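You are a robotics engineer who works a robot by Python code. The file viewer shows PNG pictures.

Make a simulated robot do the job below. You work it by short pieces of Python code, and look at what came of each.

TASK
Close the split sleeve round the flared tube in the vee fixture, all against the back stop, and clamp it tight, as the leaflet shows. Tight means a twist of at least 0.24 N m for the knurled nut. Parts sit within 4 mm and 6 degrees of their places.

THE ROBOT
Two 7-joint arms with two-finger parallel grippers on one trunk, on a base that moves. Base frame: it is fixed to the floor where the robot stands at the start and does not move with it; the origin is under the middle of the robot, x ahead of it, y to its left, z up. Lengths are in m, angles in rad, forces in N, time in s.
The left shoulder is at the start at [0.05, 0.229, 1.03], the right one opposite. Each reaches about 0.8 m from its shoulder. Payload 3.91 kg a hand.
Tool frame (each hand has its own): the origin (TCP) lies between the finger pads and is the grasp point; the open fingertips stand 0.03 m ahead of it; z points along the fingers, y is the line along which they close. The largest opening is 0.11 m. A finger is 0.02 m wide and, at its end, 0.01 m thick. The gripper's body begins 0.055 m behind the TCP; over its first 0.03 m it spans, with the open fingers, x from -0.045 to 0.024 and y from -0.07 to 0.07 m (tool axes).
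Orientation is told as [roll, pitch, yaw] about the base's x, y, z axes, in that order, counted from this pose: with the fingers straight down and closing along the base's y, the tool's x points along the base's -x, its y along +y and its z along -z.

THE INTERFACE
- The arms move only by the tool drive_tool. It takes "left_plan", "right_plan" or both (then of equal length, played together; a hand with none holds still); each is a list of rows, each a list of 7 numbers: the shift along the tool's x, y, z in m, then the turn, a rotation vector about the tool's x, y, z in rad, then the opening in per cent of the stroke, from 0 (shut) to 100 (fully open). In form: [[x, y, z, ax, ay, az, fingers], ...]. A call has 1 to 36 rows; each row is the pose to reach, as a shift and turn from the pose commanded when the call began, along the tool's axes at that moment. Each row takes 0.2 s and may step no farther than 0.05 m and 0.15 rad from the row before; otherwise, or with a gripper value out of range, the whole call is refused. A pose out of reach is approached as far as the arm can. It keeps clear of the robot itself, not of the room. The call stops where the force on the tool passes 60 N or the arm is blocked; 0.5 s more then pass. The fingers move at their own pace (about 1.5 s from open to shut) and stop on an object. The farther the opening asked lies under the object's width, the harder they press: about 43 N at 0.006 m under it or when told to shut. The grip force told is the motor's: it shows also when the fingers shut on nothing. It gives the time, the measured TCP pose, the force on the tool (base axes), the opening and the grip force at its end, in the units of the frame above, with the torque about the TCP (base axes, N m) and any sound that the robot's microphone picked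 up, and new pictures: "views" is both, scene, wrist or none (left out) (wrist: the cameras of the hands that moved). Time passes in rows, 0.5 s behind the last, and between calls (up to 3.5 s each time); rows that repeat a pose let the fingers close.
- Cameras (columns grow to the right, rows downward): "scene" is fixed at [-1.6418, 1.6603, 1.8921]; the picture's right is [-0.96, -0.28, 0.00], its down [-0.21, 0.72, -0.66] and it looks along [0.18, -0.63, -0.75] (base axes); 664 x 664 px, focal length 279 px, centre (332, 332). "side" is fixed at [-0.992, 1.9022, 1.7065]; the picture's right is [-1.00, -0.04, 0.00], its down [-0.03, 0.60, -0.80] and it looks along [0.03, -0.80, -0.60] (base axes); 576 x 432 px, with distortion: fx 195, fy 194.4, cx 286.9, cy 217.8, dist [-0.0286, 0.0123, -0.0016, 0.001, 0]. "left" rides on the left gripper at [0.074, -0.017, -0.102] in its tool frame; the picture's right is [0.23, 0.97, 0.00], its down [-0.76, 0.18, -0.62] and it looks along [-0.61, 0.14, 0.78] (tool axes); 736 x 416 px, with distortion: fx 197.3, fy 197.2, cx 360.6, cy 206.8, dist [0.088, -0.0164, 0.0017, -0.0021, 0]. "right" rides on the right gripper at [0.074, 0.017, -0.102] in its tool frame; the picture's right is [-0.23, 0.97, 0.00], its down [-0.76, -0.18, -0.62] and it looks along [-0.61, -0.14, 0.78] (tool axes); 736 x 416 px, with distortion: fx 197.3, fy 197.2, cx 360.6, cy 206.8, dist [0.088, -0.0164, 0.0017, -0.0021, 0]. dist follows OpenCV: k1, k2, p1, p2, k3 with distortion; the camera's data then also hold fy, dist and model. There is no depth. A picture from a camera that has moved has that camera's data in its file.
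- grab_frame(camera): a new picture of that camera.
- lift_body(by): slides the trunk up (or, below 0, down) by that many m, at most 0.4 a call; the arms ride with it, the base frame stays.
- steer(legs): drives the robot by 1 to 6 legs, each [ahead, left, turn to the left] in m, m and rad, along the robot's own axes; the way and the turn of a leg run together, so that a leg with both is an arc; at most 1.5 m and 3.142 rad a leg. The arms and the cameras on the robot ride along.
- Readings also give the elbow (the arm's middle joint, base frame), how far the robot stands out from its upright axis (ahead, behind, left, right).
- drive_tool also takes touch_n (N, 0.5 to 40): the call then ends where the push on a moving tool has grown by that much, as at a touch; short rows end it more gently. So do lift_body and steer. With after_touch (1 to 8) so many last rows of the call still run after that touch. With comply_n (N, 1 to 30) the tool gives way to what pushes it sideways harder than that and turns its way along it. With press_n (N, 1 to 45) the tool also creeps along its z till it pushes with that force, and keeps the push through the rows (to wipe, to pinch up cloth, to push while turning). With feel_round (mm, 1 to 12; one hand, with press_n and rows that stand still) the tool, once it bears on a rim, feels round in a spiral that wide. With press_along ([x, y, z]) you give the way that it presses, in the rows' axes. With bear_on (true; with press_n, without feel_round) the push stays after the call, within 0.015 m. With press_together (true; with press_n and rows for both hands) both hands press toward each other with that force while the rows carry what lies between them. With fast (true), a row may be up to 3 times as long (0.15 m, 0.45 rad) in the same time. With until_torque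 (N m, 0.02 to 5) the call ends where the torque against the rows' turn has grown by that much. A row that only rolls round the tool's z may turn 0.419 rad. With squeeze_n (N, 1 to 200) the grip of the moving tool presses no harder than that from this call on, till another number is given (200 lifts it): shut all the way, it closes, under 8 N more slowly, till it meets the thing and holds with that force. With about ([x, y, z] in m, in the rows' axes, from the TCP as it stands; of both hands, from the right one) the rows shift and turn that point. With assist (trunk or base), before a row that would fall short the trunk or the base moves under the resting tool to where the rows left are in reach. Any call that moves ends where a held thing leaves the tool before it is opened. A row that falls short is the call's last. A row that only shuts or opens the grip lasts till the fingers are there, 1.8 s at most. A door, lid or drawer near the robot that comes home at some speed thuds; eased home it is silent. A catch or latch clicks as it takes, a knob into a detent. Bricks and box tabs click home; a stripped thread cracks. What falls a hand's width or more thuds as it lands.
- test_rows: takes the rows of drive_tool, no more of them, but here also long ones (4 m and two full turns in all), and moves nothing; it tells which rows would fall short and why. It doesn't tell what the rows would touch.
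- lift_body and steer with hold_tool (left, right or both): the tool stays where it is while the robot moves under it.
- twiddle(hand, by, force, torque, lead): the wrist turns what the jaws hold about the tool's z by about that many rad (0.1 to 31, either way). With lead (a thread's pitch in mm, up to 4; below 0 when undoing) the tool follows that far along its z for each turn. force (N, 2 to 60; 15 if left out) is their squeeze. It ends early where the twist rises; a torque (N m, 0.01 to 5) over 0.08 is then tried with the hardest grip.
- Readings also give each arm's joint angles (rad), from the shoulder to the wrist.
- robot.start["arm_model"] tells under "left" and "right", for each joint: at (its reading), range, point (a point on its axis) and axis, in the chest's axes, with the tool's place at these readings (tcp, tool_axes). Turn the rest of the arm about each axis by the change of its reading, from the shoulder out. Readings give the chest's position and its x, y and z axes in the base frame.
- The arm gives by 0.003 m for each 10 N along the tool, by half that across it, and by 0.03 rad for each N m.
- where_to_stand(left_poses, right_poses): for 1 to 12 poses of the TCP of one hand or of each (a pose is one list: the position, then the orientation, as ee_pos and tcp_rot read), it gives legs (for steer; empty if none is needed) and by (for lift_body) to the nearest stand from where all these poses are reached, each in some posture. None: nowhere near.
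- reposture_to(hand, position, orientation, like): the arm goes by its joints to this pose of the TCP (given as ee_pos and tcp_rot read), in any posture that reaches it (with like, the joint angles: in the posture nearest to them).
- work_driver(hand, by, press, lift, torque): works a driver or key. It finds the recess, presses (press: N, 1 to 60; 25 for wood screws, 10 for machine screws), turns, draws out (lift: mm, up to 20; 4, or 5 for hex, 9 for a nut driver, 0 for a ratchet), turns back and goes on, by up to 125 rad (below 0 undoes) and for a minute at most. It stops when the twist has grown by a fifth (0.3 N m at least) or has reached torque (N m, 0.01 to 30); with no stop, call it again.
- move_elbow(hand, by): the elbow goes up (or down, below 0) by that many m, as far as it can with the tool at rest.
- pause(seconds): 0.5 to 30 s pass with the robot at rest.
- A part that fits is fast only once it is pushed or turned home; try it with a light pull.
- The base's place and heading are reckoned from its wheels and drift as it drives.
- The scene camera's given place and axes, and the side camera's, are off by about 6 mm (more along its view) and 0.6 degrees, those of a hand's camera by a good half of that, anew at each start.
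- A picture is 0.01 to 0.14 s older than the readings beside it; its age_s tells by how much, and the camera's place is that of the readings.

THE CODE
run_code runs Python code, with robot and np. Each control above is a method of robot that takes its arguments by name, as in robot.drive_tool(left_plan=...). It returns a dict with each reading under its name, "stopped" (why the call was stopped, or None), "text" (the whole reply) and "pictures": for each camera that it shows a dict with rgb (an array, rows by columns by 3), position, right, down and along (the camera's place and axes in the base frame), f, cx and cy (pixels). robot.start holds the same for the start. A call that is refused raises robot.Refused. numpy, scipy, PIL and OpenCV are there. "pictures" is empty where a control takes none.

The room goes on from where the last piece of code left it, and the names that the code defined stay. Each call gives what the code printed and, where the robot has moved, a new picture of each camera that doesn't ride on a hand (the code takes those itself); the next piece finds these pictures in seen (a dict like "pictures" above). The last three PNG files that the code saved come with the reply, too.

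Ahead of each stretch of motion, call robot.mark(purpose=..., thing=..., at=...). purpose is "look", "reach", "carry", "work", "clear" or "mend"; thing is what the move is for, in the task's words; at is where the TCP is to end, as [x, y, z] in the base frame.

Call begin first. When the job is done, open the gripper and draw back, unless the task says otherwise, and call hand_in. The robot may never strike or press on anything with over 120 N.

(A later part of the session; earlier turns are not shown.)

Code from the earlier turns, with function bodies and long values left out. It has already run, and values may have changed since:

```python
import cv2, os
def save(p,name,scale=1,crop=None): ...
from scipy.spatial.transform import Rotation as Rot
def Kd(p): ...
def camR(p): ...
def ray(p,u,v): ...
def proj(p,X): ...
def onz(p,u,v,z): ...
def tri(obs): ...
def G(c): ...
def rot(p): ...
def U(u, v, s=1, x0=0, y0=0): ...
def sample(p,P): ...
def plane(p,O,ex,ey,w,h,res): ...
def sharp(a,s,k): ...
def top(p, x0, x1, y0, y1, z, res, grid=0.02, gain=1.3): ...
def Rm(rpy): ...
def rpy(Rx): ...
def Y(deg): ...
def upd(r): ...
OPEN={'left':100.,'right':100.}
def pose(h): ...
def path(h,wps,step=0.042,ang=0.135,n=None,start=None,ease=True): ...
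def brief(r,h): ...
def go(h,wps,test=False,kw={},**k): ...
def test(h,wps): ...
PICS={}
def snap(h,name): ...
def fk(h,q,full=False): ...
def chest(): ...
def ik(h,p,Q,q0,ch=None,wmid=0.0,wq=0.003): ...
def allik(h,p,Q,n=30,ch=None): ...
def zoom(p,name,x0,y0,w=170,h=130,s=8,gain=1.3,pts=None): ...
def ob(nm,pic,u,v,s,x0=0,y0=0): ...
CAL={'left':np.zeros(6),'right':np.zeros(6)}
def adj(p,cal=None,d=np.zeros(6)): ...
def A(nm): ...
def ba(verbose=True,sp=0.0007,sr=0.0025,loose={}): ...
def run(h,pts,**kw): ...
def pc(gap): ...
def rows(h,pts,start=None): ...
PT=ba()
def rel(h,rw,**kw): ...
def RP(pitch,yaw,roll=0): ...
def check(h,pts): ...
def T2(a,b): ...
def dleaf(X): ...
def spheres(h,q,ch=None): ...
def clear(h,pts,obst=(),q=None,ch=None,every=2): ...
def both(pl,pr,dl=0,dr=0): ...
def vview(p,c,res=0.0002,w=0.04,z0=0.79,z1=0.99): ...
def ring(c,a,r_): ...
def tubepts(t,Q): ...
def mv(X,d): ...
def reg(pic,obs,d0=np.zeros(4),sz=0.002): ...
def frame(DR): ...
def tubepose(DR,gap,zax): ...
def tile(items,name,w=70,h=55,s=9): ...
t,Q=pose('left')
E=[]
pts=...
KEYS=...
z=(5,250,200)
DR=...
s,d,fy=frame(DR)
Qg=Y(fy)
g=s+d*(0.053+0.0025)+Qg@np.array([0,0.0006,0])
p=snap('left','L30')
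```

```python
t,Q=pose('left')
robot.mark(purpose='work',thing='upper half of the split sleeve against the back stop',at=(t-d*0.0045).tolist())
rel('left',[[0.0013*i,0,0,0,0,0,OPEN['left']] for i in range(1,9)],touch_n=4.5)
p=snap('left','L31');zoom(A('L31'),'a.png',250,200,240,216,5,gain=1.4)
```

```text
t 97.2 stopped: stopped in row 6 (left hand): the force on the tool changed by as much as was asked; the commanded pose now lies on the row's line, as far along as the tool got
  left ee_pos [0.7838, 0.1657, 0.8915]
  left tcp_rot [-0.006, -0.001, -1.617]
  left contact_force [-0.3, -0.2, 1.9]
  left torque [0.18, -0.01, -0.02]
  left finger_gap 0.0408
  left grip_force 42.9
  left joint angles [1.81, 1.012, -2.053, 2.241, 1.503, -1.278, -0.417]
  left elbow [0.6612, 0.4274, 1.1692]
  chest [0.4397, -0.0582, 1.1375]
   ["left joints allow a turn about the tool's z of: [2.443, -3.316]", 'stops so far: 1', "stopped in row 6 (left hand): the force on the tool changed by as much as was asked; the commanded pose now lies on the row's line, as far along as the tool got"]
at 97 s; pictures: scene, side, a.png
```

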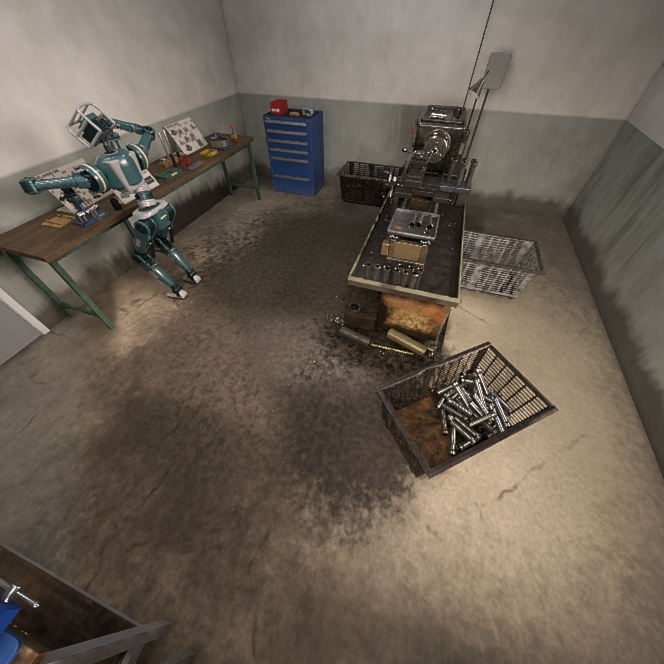

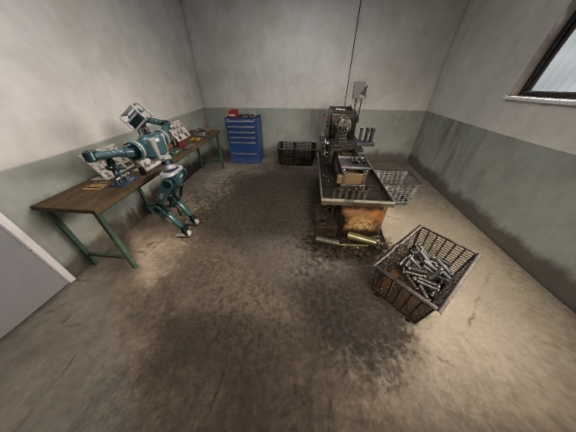

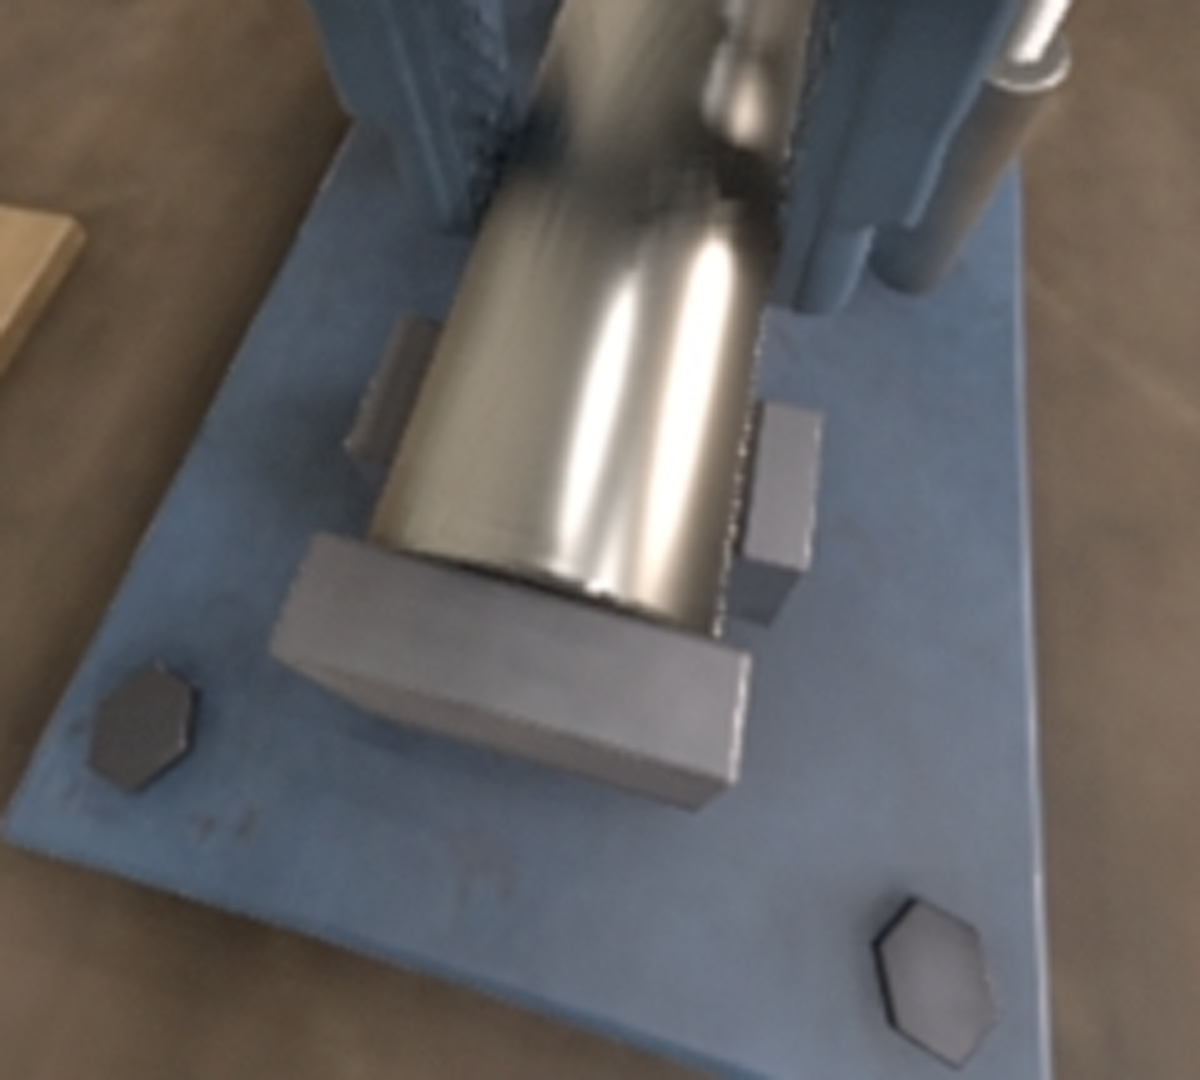

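```python
t,Q=pose('left')
OPEN['left']=pc(0.051)
W=np.array([0.79,0.27,0.975])
pts=[(t,Q,pc(0.051))]*2+path('left',[(t+[0,0,0.04],Q,0.053),(t+[0.003,0.035,0.075],RP(-12,fy),0.07),(W,RP(-32,fy),0.085)],step=0.03)
robot.mark(purpose='clear',thing='upper half of the split sleeve',at=W.tolist())
if check('left',pts): run('left',pts)
p=snap('left','L32');save(rot(p),'l.png',2)
zoom(A('L32'),'a.png',300,190,150,130,8,gain=1.4,pts=mv([PT[k] for k in KEYS],DR))
```

```text
9 rows: every row is in reach
t 100.3 stopped: None
  left ee_pos [0.7889, 0.2693, 0.9745]
  left tcp_rot [0.015, -0.558, -1.625]
  left contact_force [-0.2, 0.0, -0.2]
  left torque [-0.01, 0.0, -0.01]
  left finger_gap 0.0853
  left grip_force 0.2
  left joint angles [1.868, 1.548, -1.876, 1.995, 2.096, -1.349, -1.244]
  left elbow [0.5141, 0.4819, 1.141]
  chest [0.4397, -0.0582, 1.1375]
   ["left joints allow a turn about the tool's z of: [1.745, -4.189]", 'stops so far: 1']
at 100 s; pictures: scene, side, l.png, a.png
```

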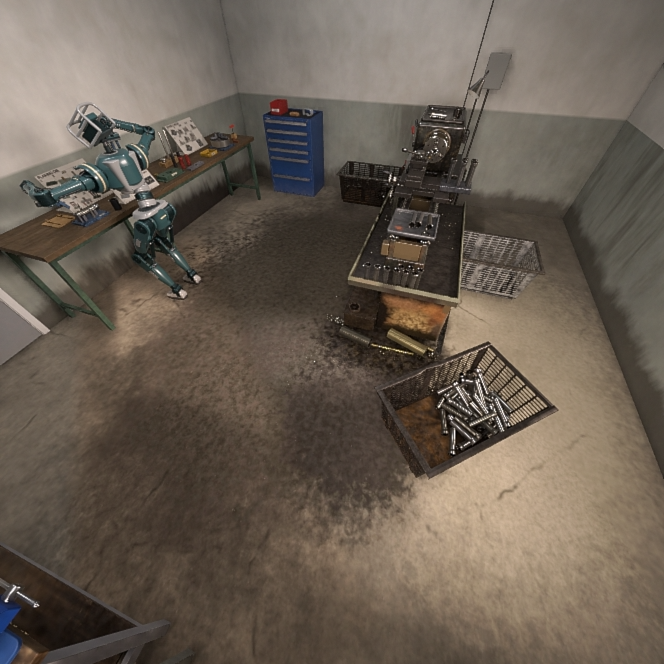

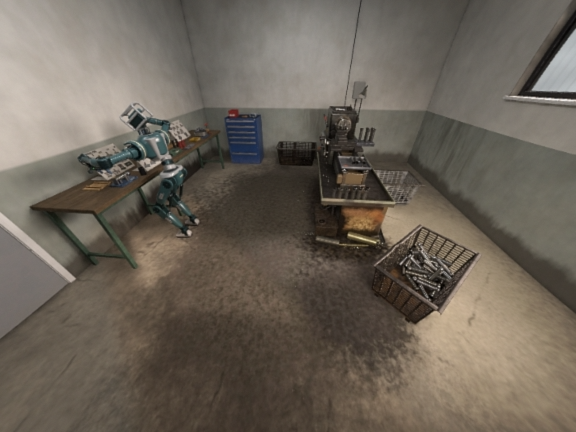

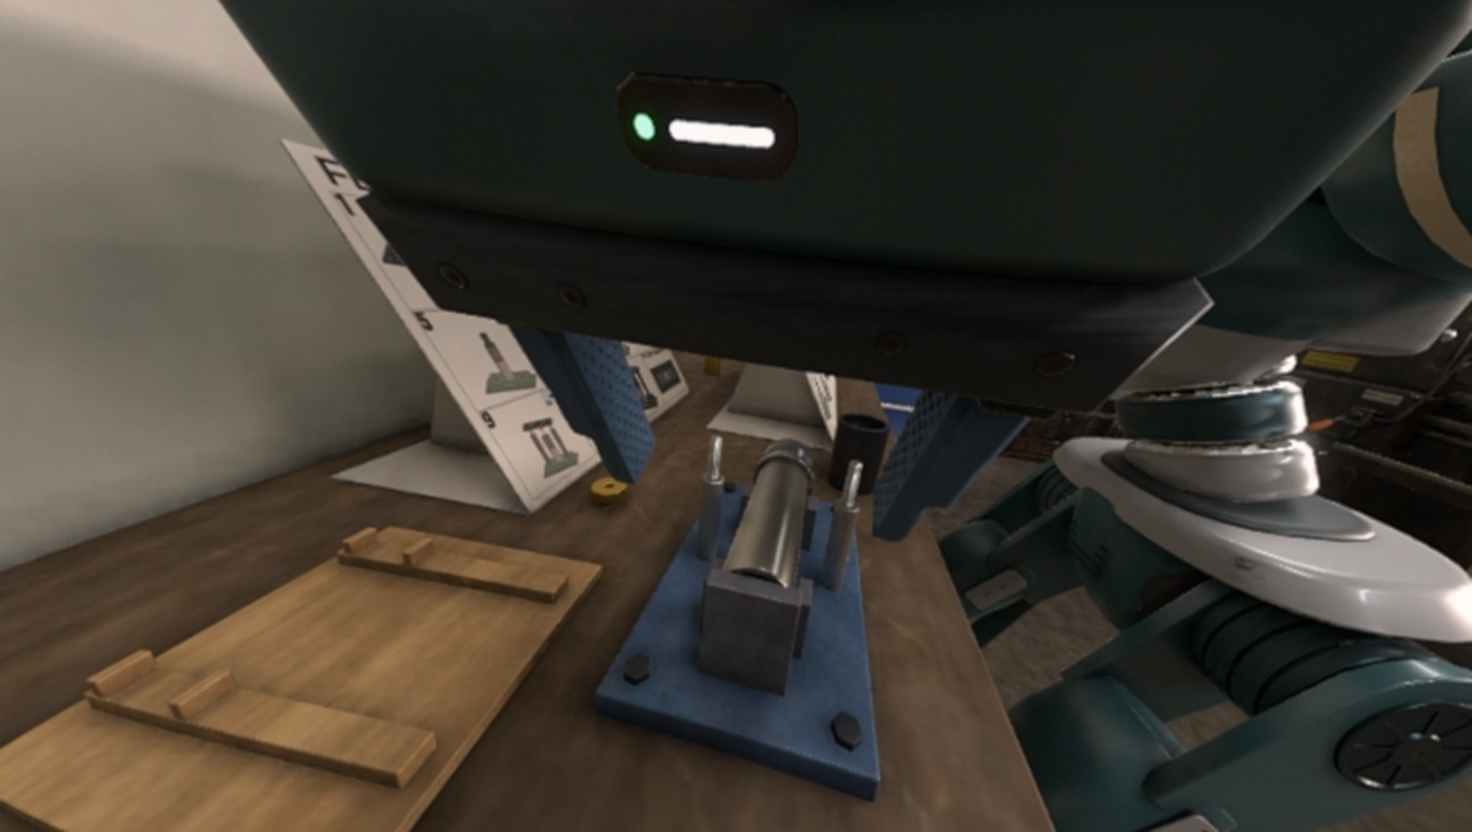

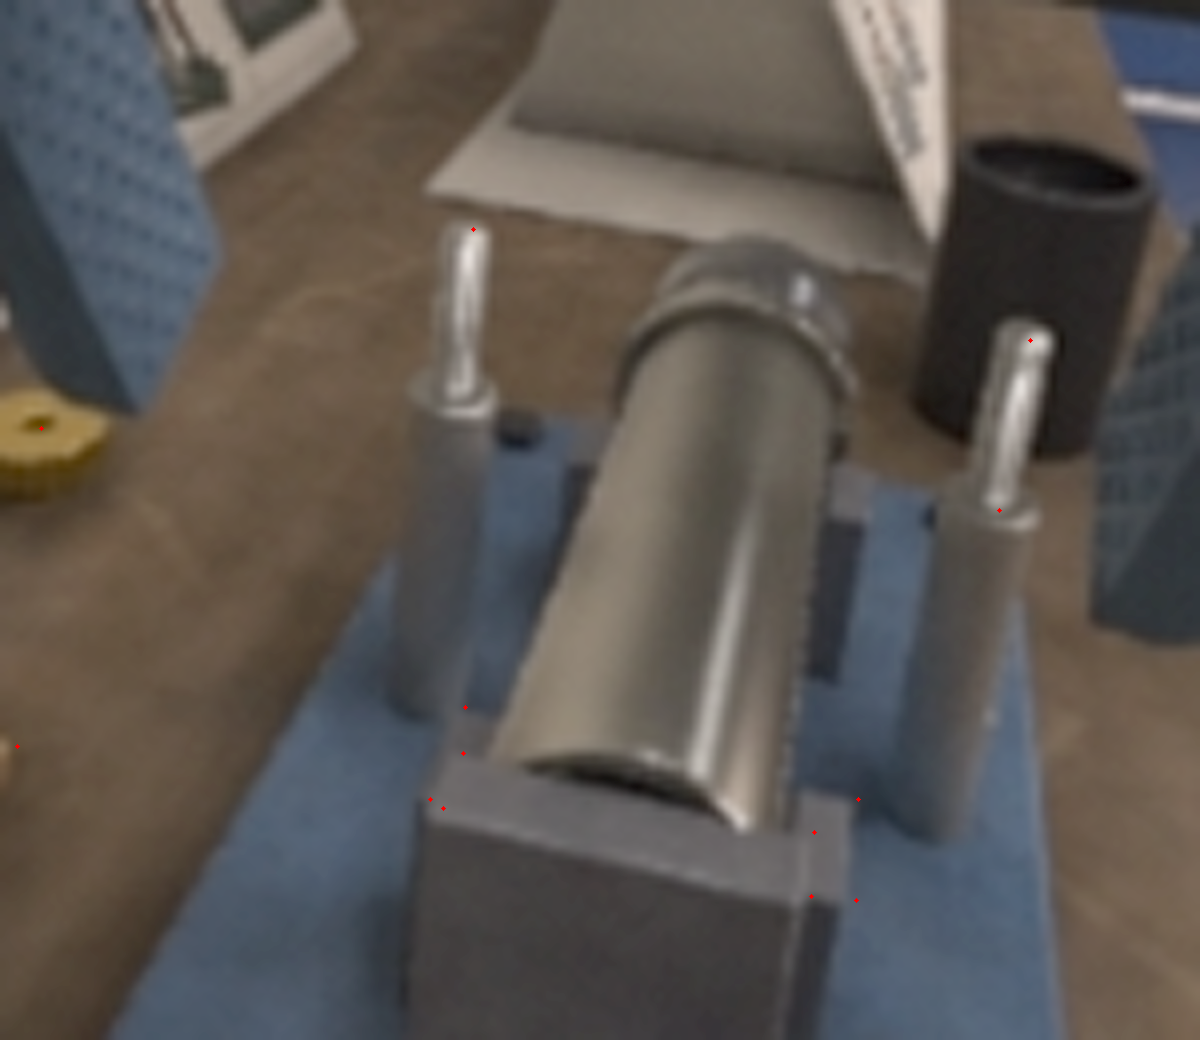

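```python
sB=tri([(A('L23'),*U(251,280,5,250,200)),(A('L24'),*U(82,405,5,250,170)),(A('L25'),*U(102,373,5,250,170)),(A('L32'),*U(466,232,8,300,190)),(A('L26'),*U(693,486,2))])
sF=tri([(A('L23'),*U(984,443,5,250,200)),(A('L24'),*U(1061,630,5,250,170)),(A('L25'),*U(1063,587,5,250,170)),(A('L32'),*U(1026,334,8,300,190)),(A('L26'),*U(894,545,2))])
print(sB,sF,np.linalg.norm(sB[0]-sF[0]));SB=sB[0];SF=sF[0]
CAL['right'][:3]=[-0.0005,-0.0019,0]
zoom(A('R22'),'a.png',340,175,120,220,6,gain=2.0)
def intool(k,uv,zt):
    p=A(k);t,Q=PICS[k]['tcp'];o,d_=ray(p,*uv);o=Q.T@(o-t);d_=Q.T@d_;return o+d_*(zt-o[2])/d_[2]
for zt in (0.020,0.022,0.024):
    a=intool('R22',U(800,668,2),zt);b=intool('R22',U(731,399,2),zt);print(zt,a,b,np.linalg.norm(a-b))
HN=intool('R22',U(800,668,2),0.022);HF=intool('R22',U(731,399,2),0.022)
sv=SB-SF;syaw=np.degrees(np.arctan2(sv[1],sv[0]));hv_=HF-HN;print(syaw,np.degrees(np.arctan2(hv_[1],-hv_[0])))
Qs=Y(syaw-np.degrees(np.arctan2(hv_[1],-hv_[0])));gs=(SB+SF)/2-Qs@((HN+HF)/2);gs[2]=0.953;print(gs)
pts=path('right',[([0.775,-0.17,1.135],Y(-12)),([0.785,0.06,1.05],Y(-5)),(gs,Qs)])
clear('right',pts);check('right',pts+[(gs-[0,0,0.04],Qs,10)])
```

```text
(array([0.8293, 0.1354, 0.9147]), [0.0005, 0.0001, 0.0002, 0.0007, 0.0011]) (array([0.7331, 0.1398, 0.9141]), [0.0003, 0.0008, 0.0005, 0.0007, 0.0015]) 0.09625842326604615
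0.02 [ 0.0621 -0.0005  0.02  ] [-0.0322 -0.0016  0.02  ] 0.09433392963268204
0.022 [ 0.0619 -0.0007  0.022 ] [-0.0339 -0.0019  0.022 ] 0.0958780119654684
0.024 [ 0.0618 -0.001   0.024 ] [-0.0357 -0.0022  0.024 ] 0.09742209429825475
-2.6439231284298397 -0.708898846327512
[0.7952 0.1385 0.953 ]
right end q [ 1.92 -0.4  -1.92  1.22 -1.08  1.26 -1.62] err 0.0 elbow [ 0.755 -0.148  1.226] {'leaf': (0.062, 'f', 0)}
17 rows: every row is in reach
at 101 s; pictures: scene, side, a.png
```

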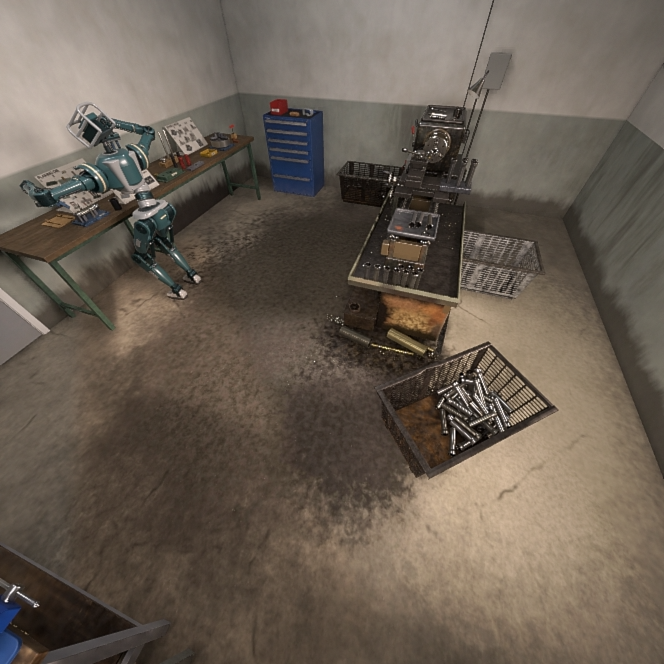

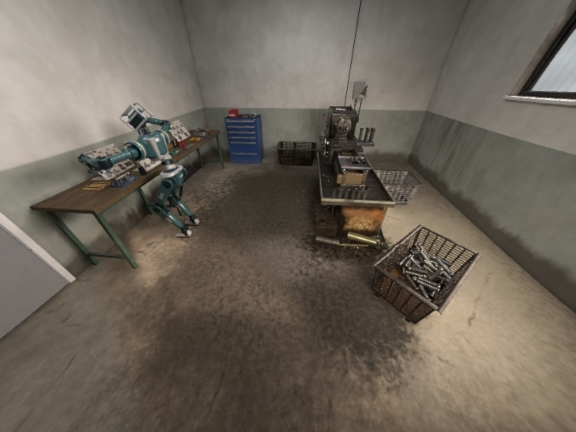

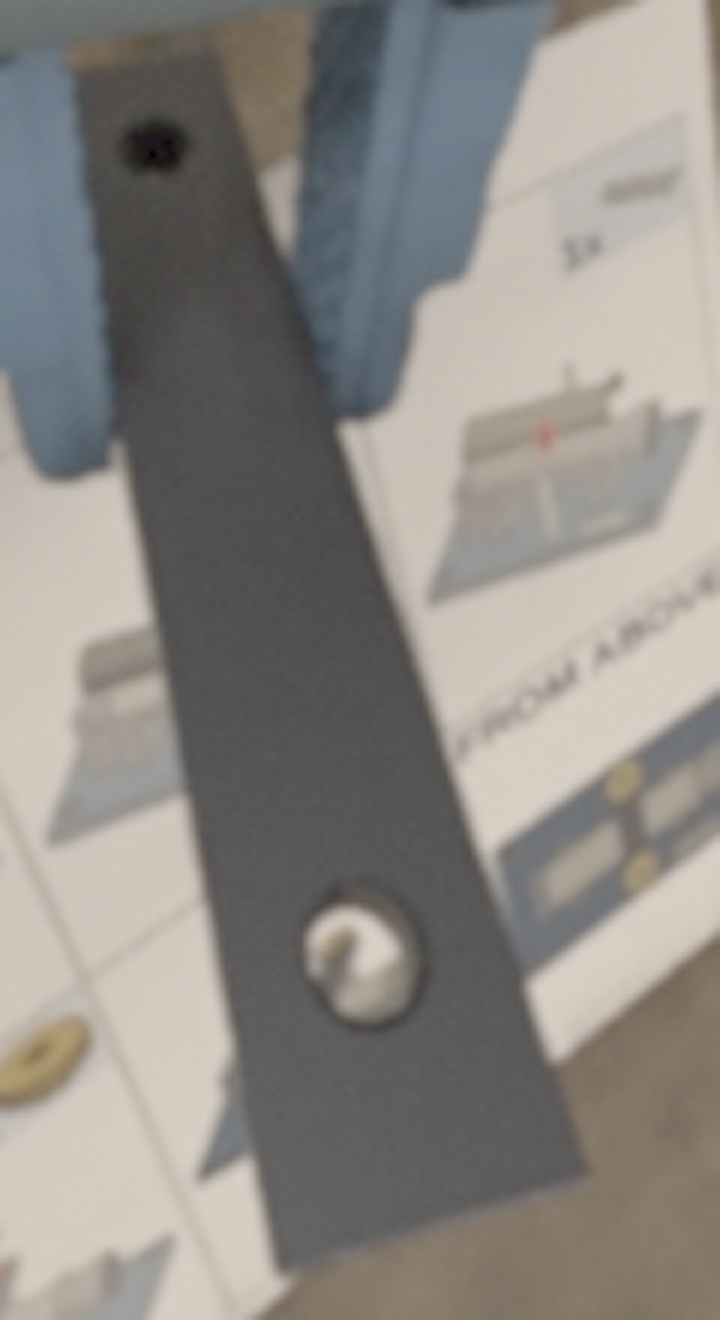

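```python
robot.mark(purpose='carry',thing='strap',at=[gs[0],gs[1],0.912])
pts=path('right',[([0.772,-0.17,1.13],Y(-12)),([0.785,0.01,1.045],Y(-5)),([gs[0]-0.002,0.078,0.975],Qs)])
clear('right',pts)
if check('right',pts): run('right',pts)
p=snap('right','R33');a=rot(p);save(np.clip(255*(a/255.)**(1/1.4),0,255),'r.png',2)
zoom(A('R33'),'a.png',250,180,200,220,6,gain=1.6,pts=np.array([SB,SF]))
p=snap('left','L33');zoom(A('L33'),'b.png',300,170,150,130,8,gain=1.4,pts=np.array([SB,SF]))
```

```text
right end q [ 1.99 -0.19 -1.88  1.5  -1.11  1.24 -1.56] err 0.0 elbow [ 0.769 -0.209  1.253] {'leaf': (0.063, 'f', 0)}
14 rows: every row is in reach
t 103.8 stopped: None
  right ee_pos [0.7916, 0.0775, 0.9767]
  right tcp_rot [0.0, 0.002, -0.034]
  right contact_force [0.1, 0.1, -4.0]
  right torque [-0.02, -0.05, -0.06]
  right finger_gap 0.0255
  right grip_force 42.7
  right joint angles [1.986, -0.187, -1.874, 1.496, -1.11, 1.25, -1.557]
  right elbow [0.7682, -0.2096, 1.2505]
  chest [0.4396, -0.058, 1.1371]
   ["right joints allow a turn about the tool's z of: [2.443, -1.396]", 'stops so far: 1']
at 104 s; pictures: scene, side, r.png, a.png, b.png
```

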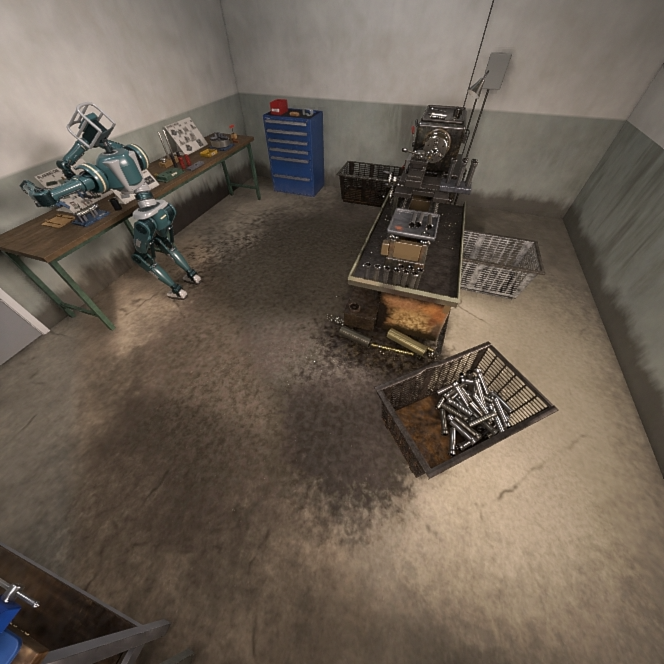

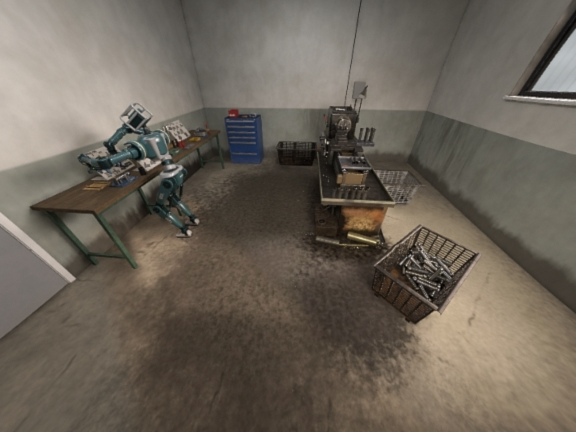

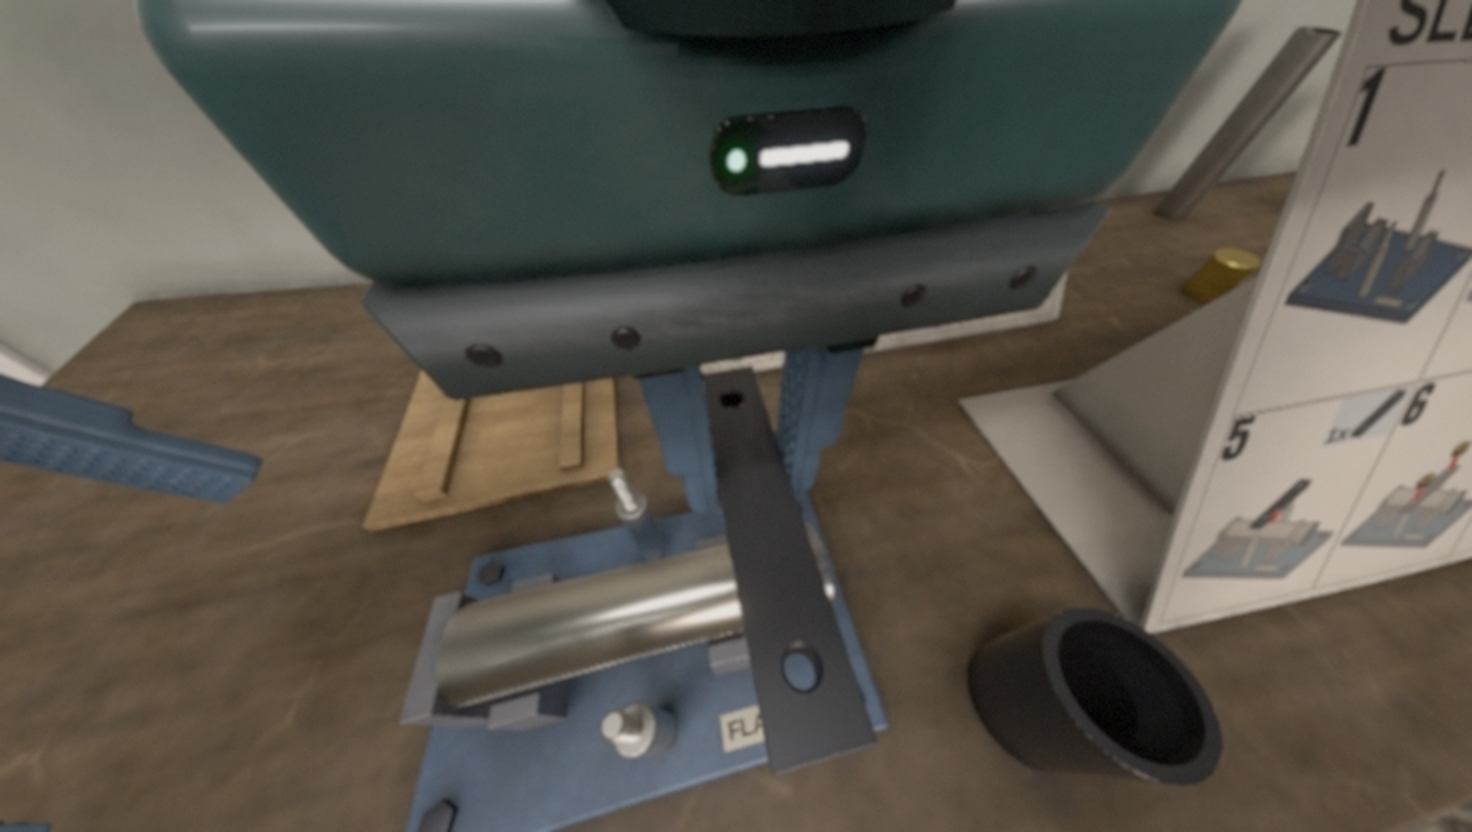

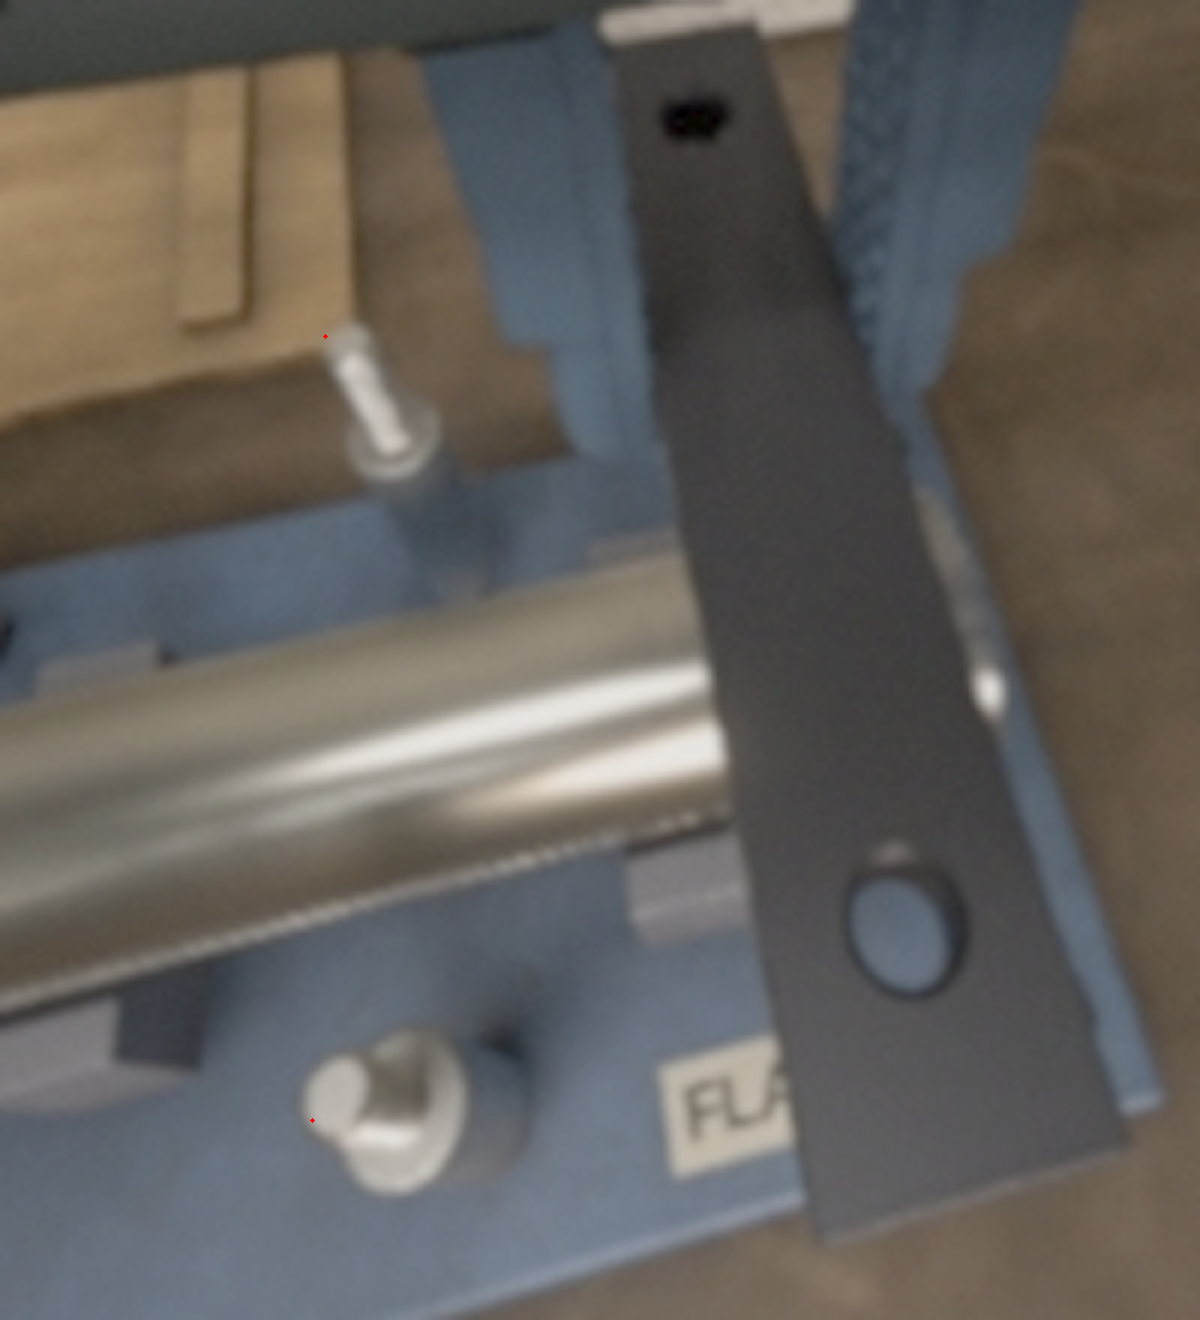

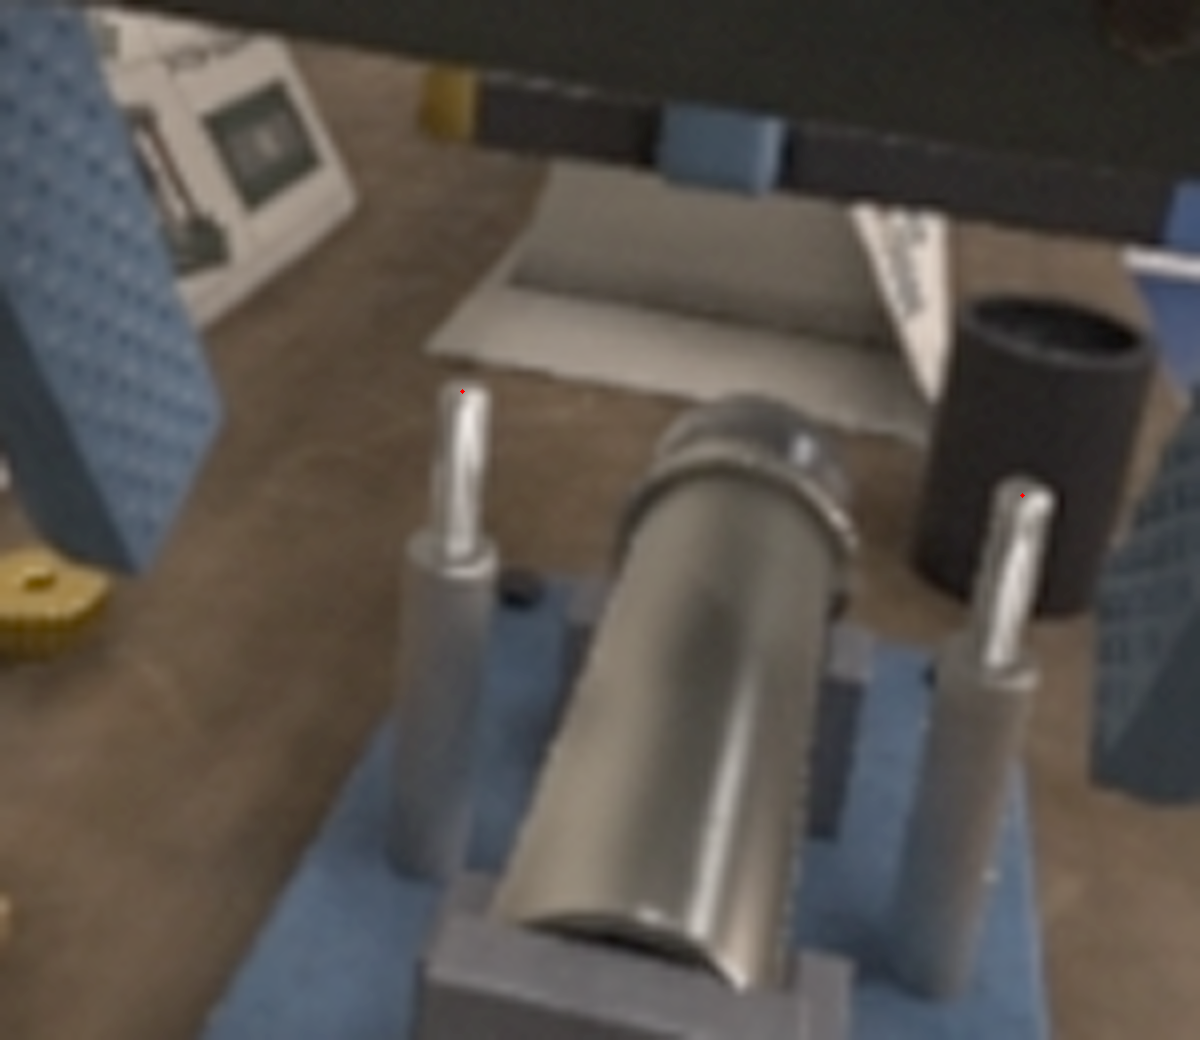

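```python
def pair(p,uvN,uvF,L_=0.0961):
    o,a=ray(p,*uvN);o,b=ray(p,*uvF);a=a/-a[2];b=b/-b[2];h=L_/np.linalg.norm(a-b);return o+a*h,o+b*h
p=A('R33');z=(6,250,180);t,Q=pose('right')
hn,hf=pair(p,U(906,928,*z),U(696,118,*z));sn,sf=pair(p,U(337,1094,*z),U(347,340,*z))
print('holes',hn,hf,'tool',Q.T@(hn-t),Q.T@(hf-t));print('studs',sn,sf,SF,SB)
ang=lambda v:np.degrees(np.arctan2(v[1],v[0]))
print(ang(hf-hn),ang(sf-sn))
for nm,uv in [('botL',(478,143)),('botR',(1163,250)),('topR',(1175,178)),('tipL',(660,180)),('tipR',(765,197))]:
    o,d_=ray(A('L33'),*U(*uv,8,300,170));n=Q[:,1];X=o+d_*((t+n*0.013-o)@n)/(d_@n);print(nm,Q.T@(X-t))
```

```text
holes [0.7285 0.0792 0.9543] [0.8245 0.0749 0.9543] tool [ 0.063  -0.0004  0.0225] [-0.033  -0.0014  0.0223]
studs [0.7349 0.1384 0.9098] [0.8309 0.1332 0.9098] [0.7331 0.1398 0.9141] [0.8293 0.1354 0.9147]
-2.552300491438727 -3.084851273239516
botL [-0.0477  0.013   0.0295]
botR [0.0824 0.013  0.0306]
topR [0.0814 0.013  0.0171]
tipL [-0.0111  0.013   0.0314]
tipR [0.0094 0.013  0.0316]
at 104 s; pictures: none, as the robot has not moved
```

```python
dy=np.radians(ang(sf-sn)-ang(hf-hn));D=Rot.from_rotvec([0,0,dy]).as_matrix()
Qs=Y(np.degrees(rpy(Q)[2]+dy));gs=(sn+sf)/2+D@(t-(hn+hf)/2);gs[2]=0.9485;print(gs,rpy(Qs))
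pts=path('right',[(gs+[-0.001,-0.014,0.011],Qs),(gs,Qs)],step=0.018);pts+=[pts[-1]]
if check('right',pts): run('right',pts)
p=snap('right','R34');zoom(A('R34'),'a.png',360,300,80,70,14,gain=1.6)
p=snap('left','L34');zoom(A('L34'),'b.png',330,190,130,100,10,gain=1.6)
```

```text
[0.798  0.1361 0.9485] [ 0.      0.     -0.0433]
6 rows: every row is in reach
t 105.3 stopped: None
  right ee_pos [0.7992, 0.1372, 0.948]
  right tcp_rot [-0.002, 0.003, -0.044]
  right contact_force [-0.2, -0.3, -3.2]
  right torque [-0.01, -0.06, 0.01]
  right finger_gap 0.0255
  right grip_force 43.0
  right joint angles [1.895, -0.394, -1.913, 1.206, -1.101, 1.267, -1.618]
  right elbow [0.7536, -0.1499, 1.2205]
  chest [0.4397, -0.058, 1.1377]
   ["right joints allow a turn about the tool's z of: [4.538, -1.396]", 'stops so far: 1']
at 105 s; pictures: scene, side, a.png, b.png
```

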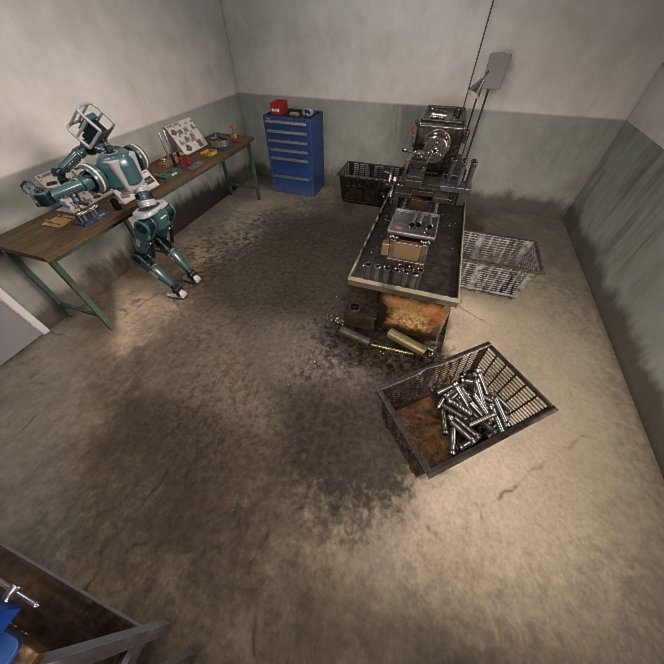

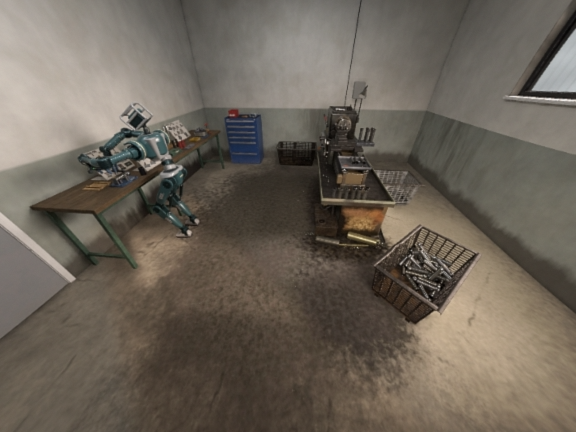

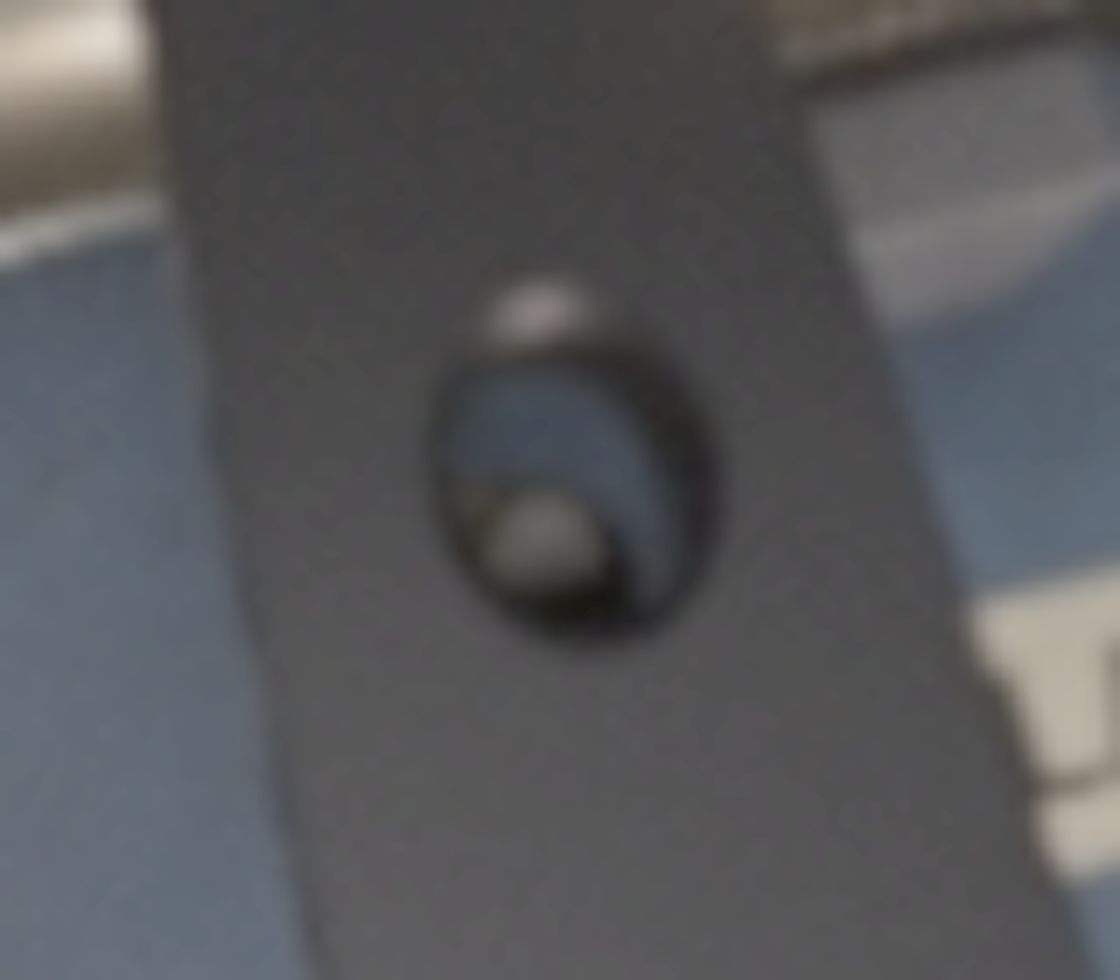

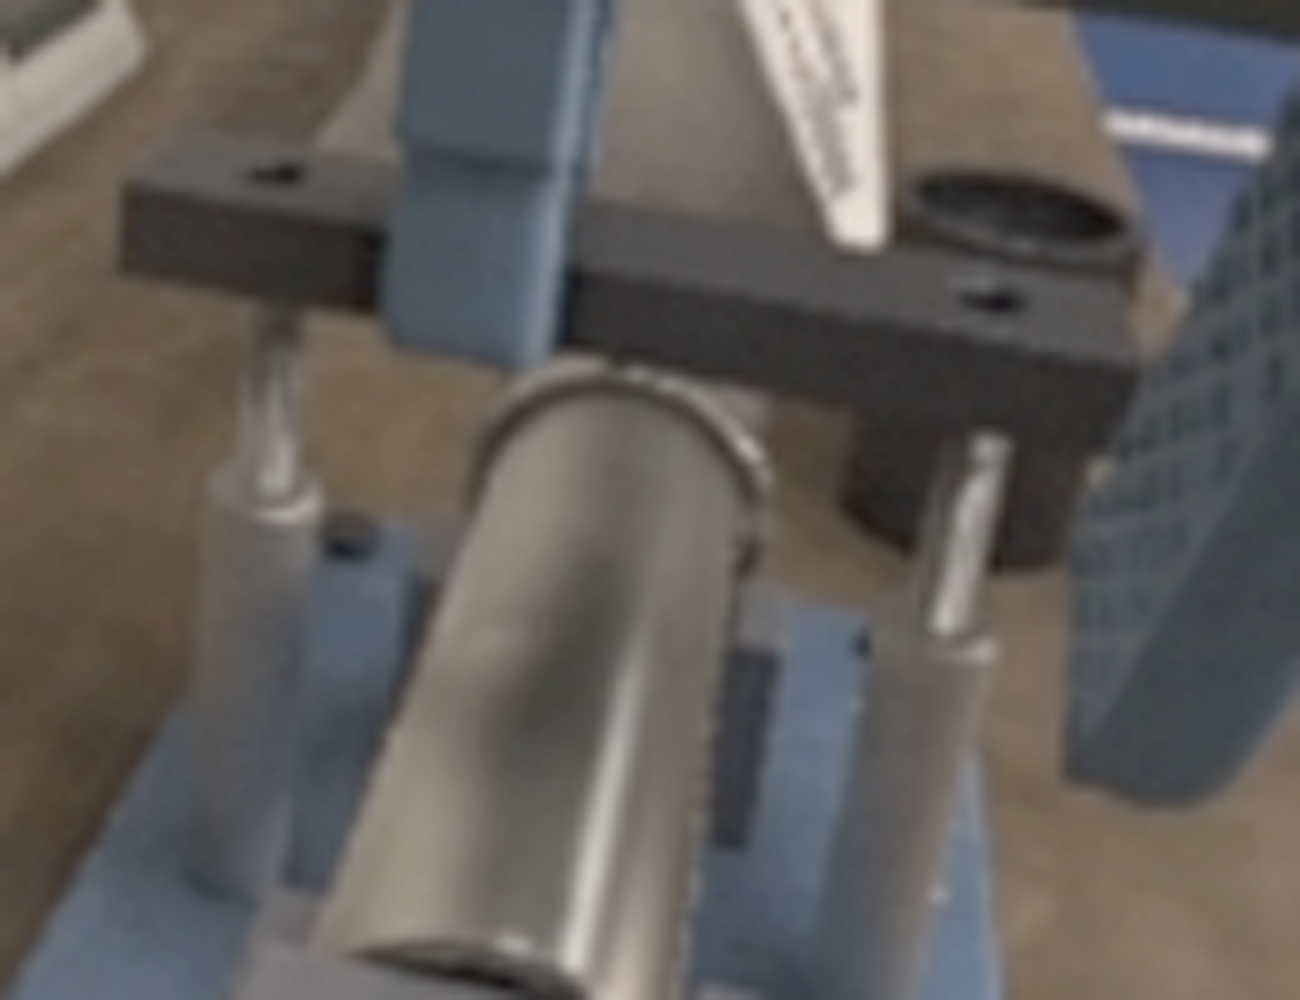

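```python
CAL['right'][2]=-0.0044
p33=A('R33');p34=A('R34');t,Q=pose('right')
hn,hf=pair(p34,U(906,928,6,250,180),U(696,118,6,250,180));sn,sf=pair(p33,U(337,1094,6,250,180),U(347,340,6,250,180))
print('holes',hn,hf,'studs (by readings)',sn,sf)
print('stud top through hole',onz(p34,*U(540,548,14,360,300),sn[2]))
# match the two pictures on planes of known height
def shift(pa,pb,x0,x1,y0,y1,z,res=0.0002):
    a=cv2.cvtColor(top(pa,x0,x1,y0,y1,z,res,0,1),cv2.COLOR_RGB2GRAY).astype(np.float32)
    m=0.005;b=cv2.cvtColor(top(pb,x0-m,x1+m,y0-m,y1+m,z,res,0,1),cv2.COLOR_RGB2GRAY).astype(np.float32)
    c=cv2.matchTemplate(b,a,cv2.TM_CCOEFF_NORMED);_,mx,_,(u,v)=cv2.minMaxLoc(c);return np.array([m-v*res,m-u*res]),round(mx,2)
for nm,b in dict(boltBL=(0.83,0.852,0.222,0.248,0.821),v1F=(0.747,0.762,0.183,0.212,0.856),stopF=(0.755,0.785,0.215,0.238,0.877),rack=(0.895,0.925,0.27,0.335,0.808),leaf=(0.85,0.90,-0.16,-0.12,0.802),plateF=(0.70,0.75,0.19,0.22,0.817)).items(): print(nm,shift(p33,p34,*b))
zoom(p34,'a.png',360,300,80,70,14,gain=1.8,pts=np.vstack([ring(sn,np.array([0,0,1.]),0.0034),ring(sn-[0,0,0.033],np.array([0,0,1.]),0.0085)]))
save(np.hstack([top(p33,0.69,0.87,0.04,0.26,0.856,0.0003,0.01),top(p34,0.69,0.87,0.04,0.26,0.856,0.0003,0.01)]),'b.png')
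pl_=A('L34');n=Q[:,1]
for nm,uv in [('holeB',(277,172)),('holeF',(993,297))]:
    o,d_=ray(pl_,*U(*uv,10,330,190));X=o+d_*((SF-o)@n)/(d_@n);print(nm,X)
print(SB,SF)
```

```text
holes [0.7362 0.1383 0.9297] [0.8321 0.1331 0.9297] studs (by readings) [0.7349 0.1384 0.9142] [0.8309 0.1332 0.9142]
stud top through hole [0.7359 0.1383 0.9142]
boltBL (array([-0.0004, -0.0004]), 0.69)
v1F (array([-0.0008,  0.    ]), 0.92)
stopF (array([-0.0006, -0.0002]), 0.9)
rack (array([-0.0016, -0.0016]), 0.98)
leaf (array([-0.005 ,  0.0006]), 0.98)
plateF (array([-0.0044,  0.0048]), 0.99)
holeB [0.8307 0.1356 0.9319]
holeF [0.7345 0.1398 0.9314]
[0.8293 0.1354 0.9147] [0.7331 0.1398 0.9141]
at 105 s; pictures: a.png, b.png
```

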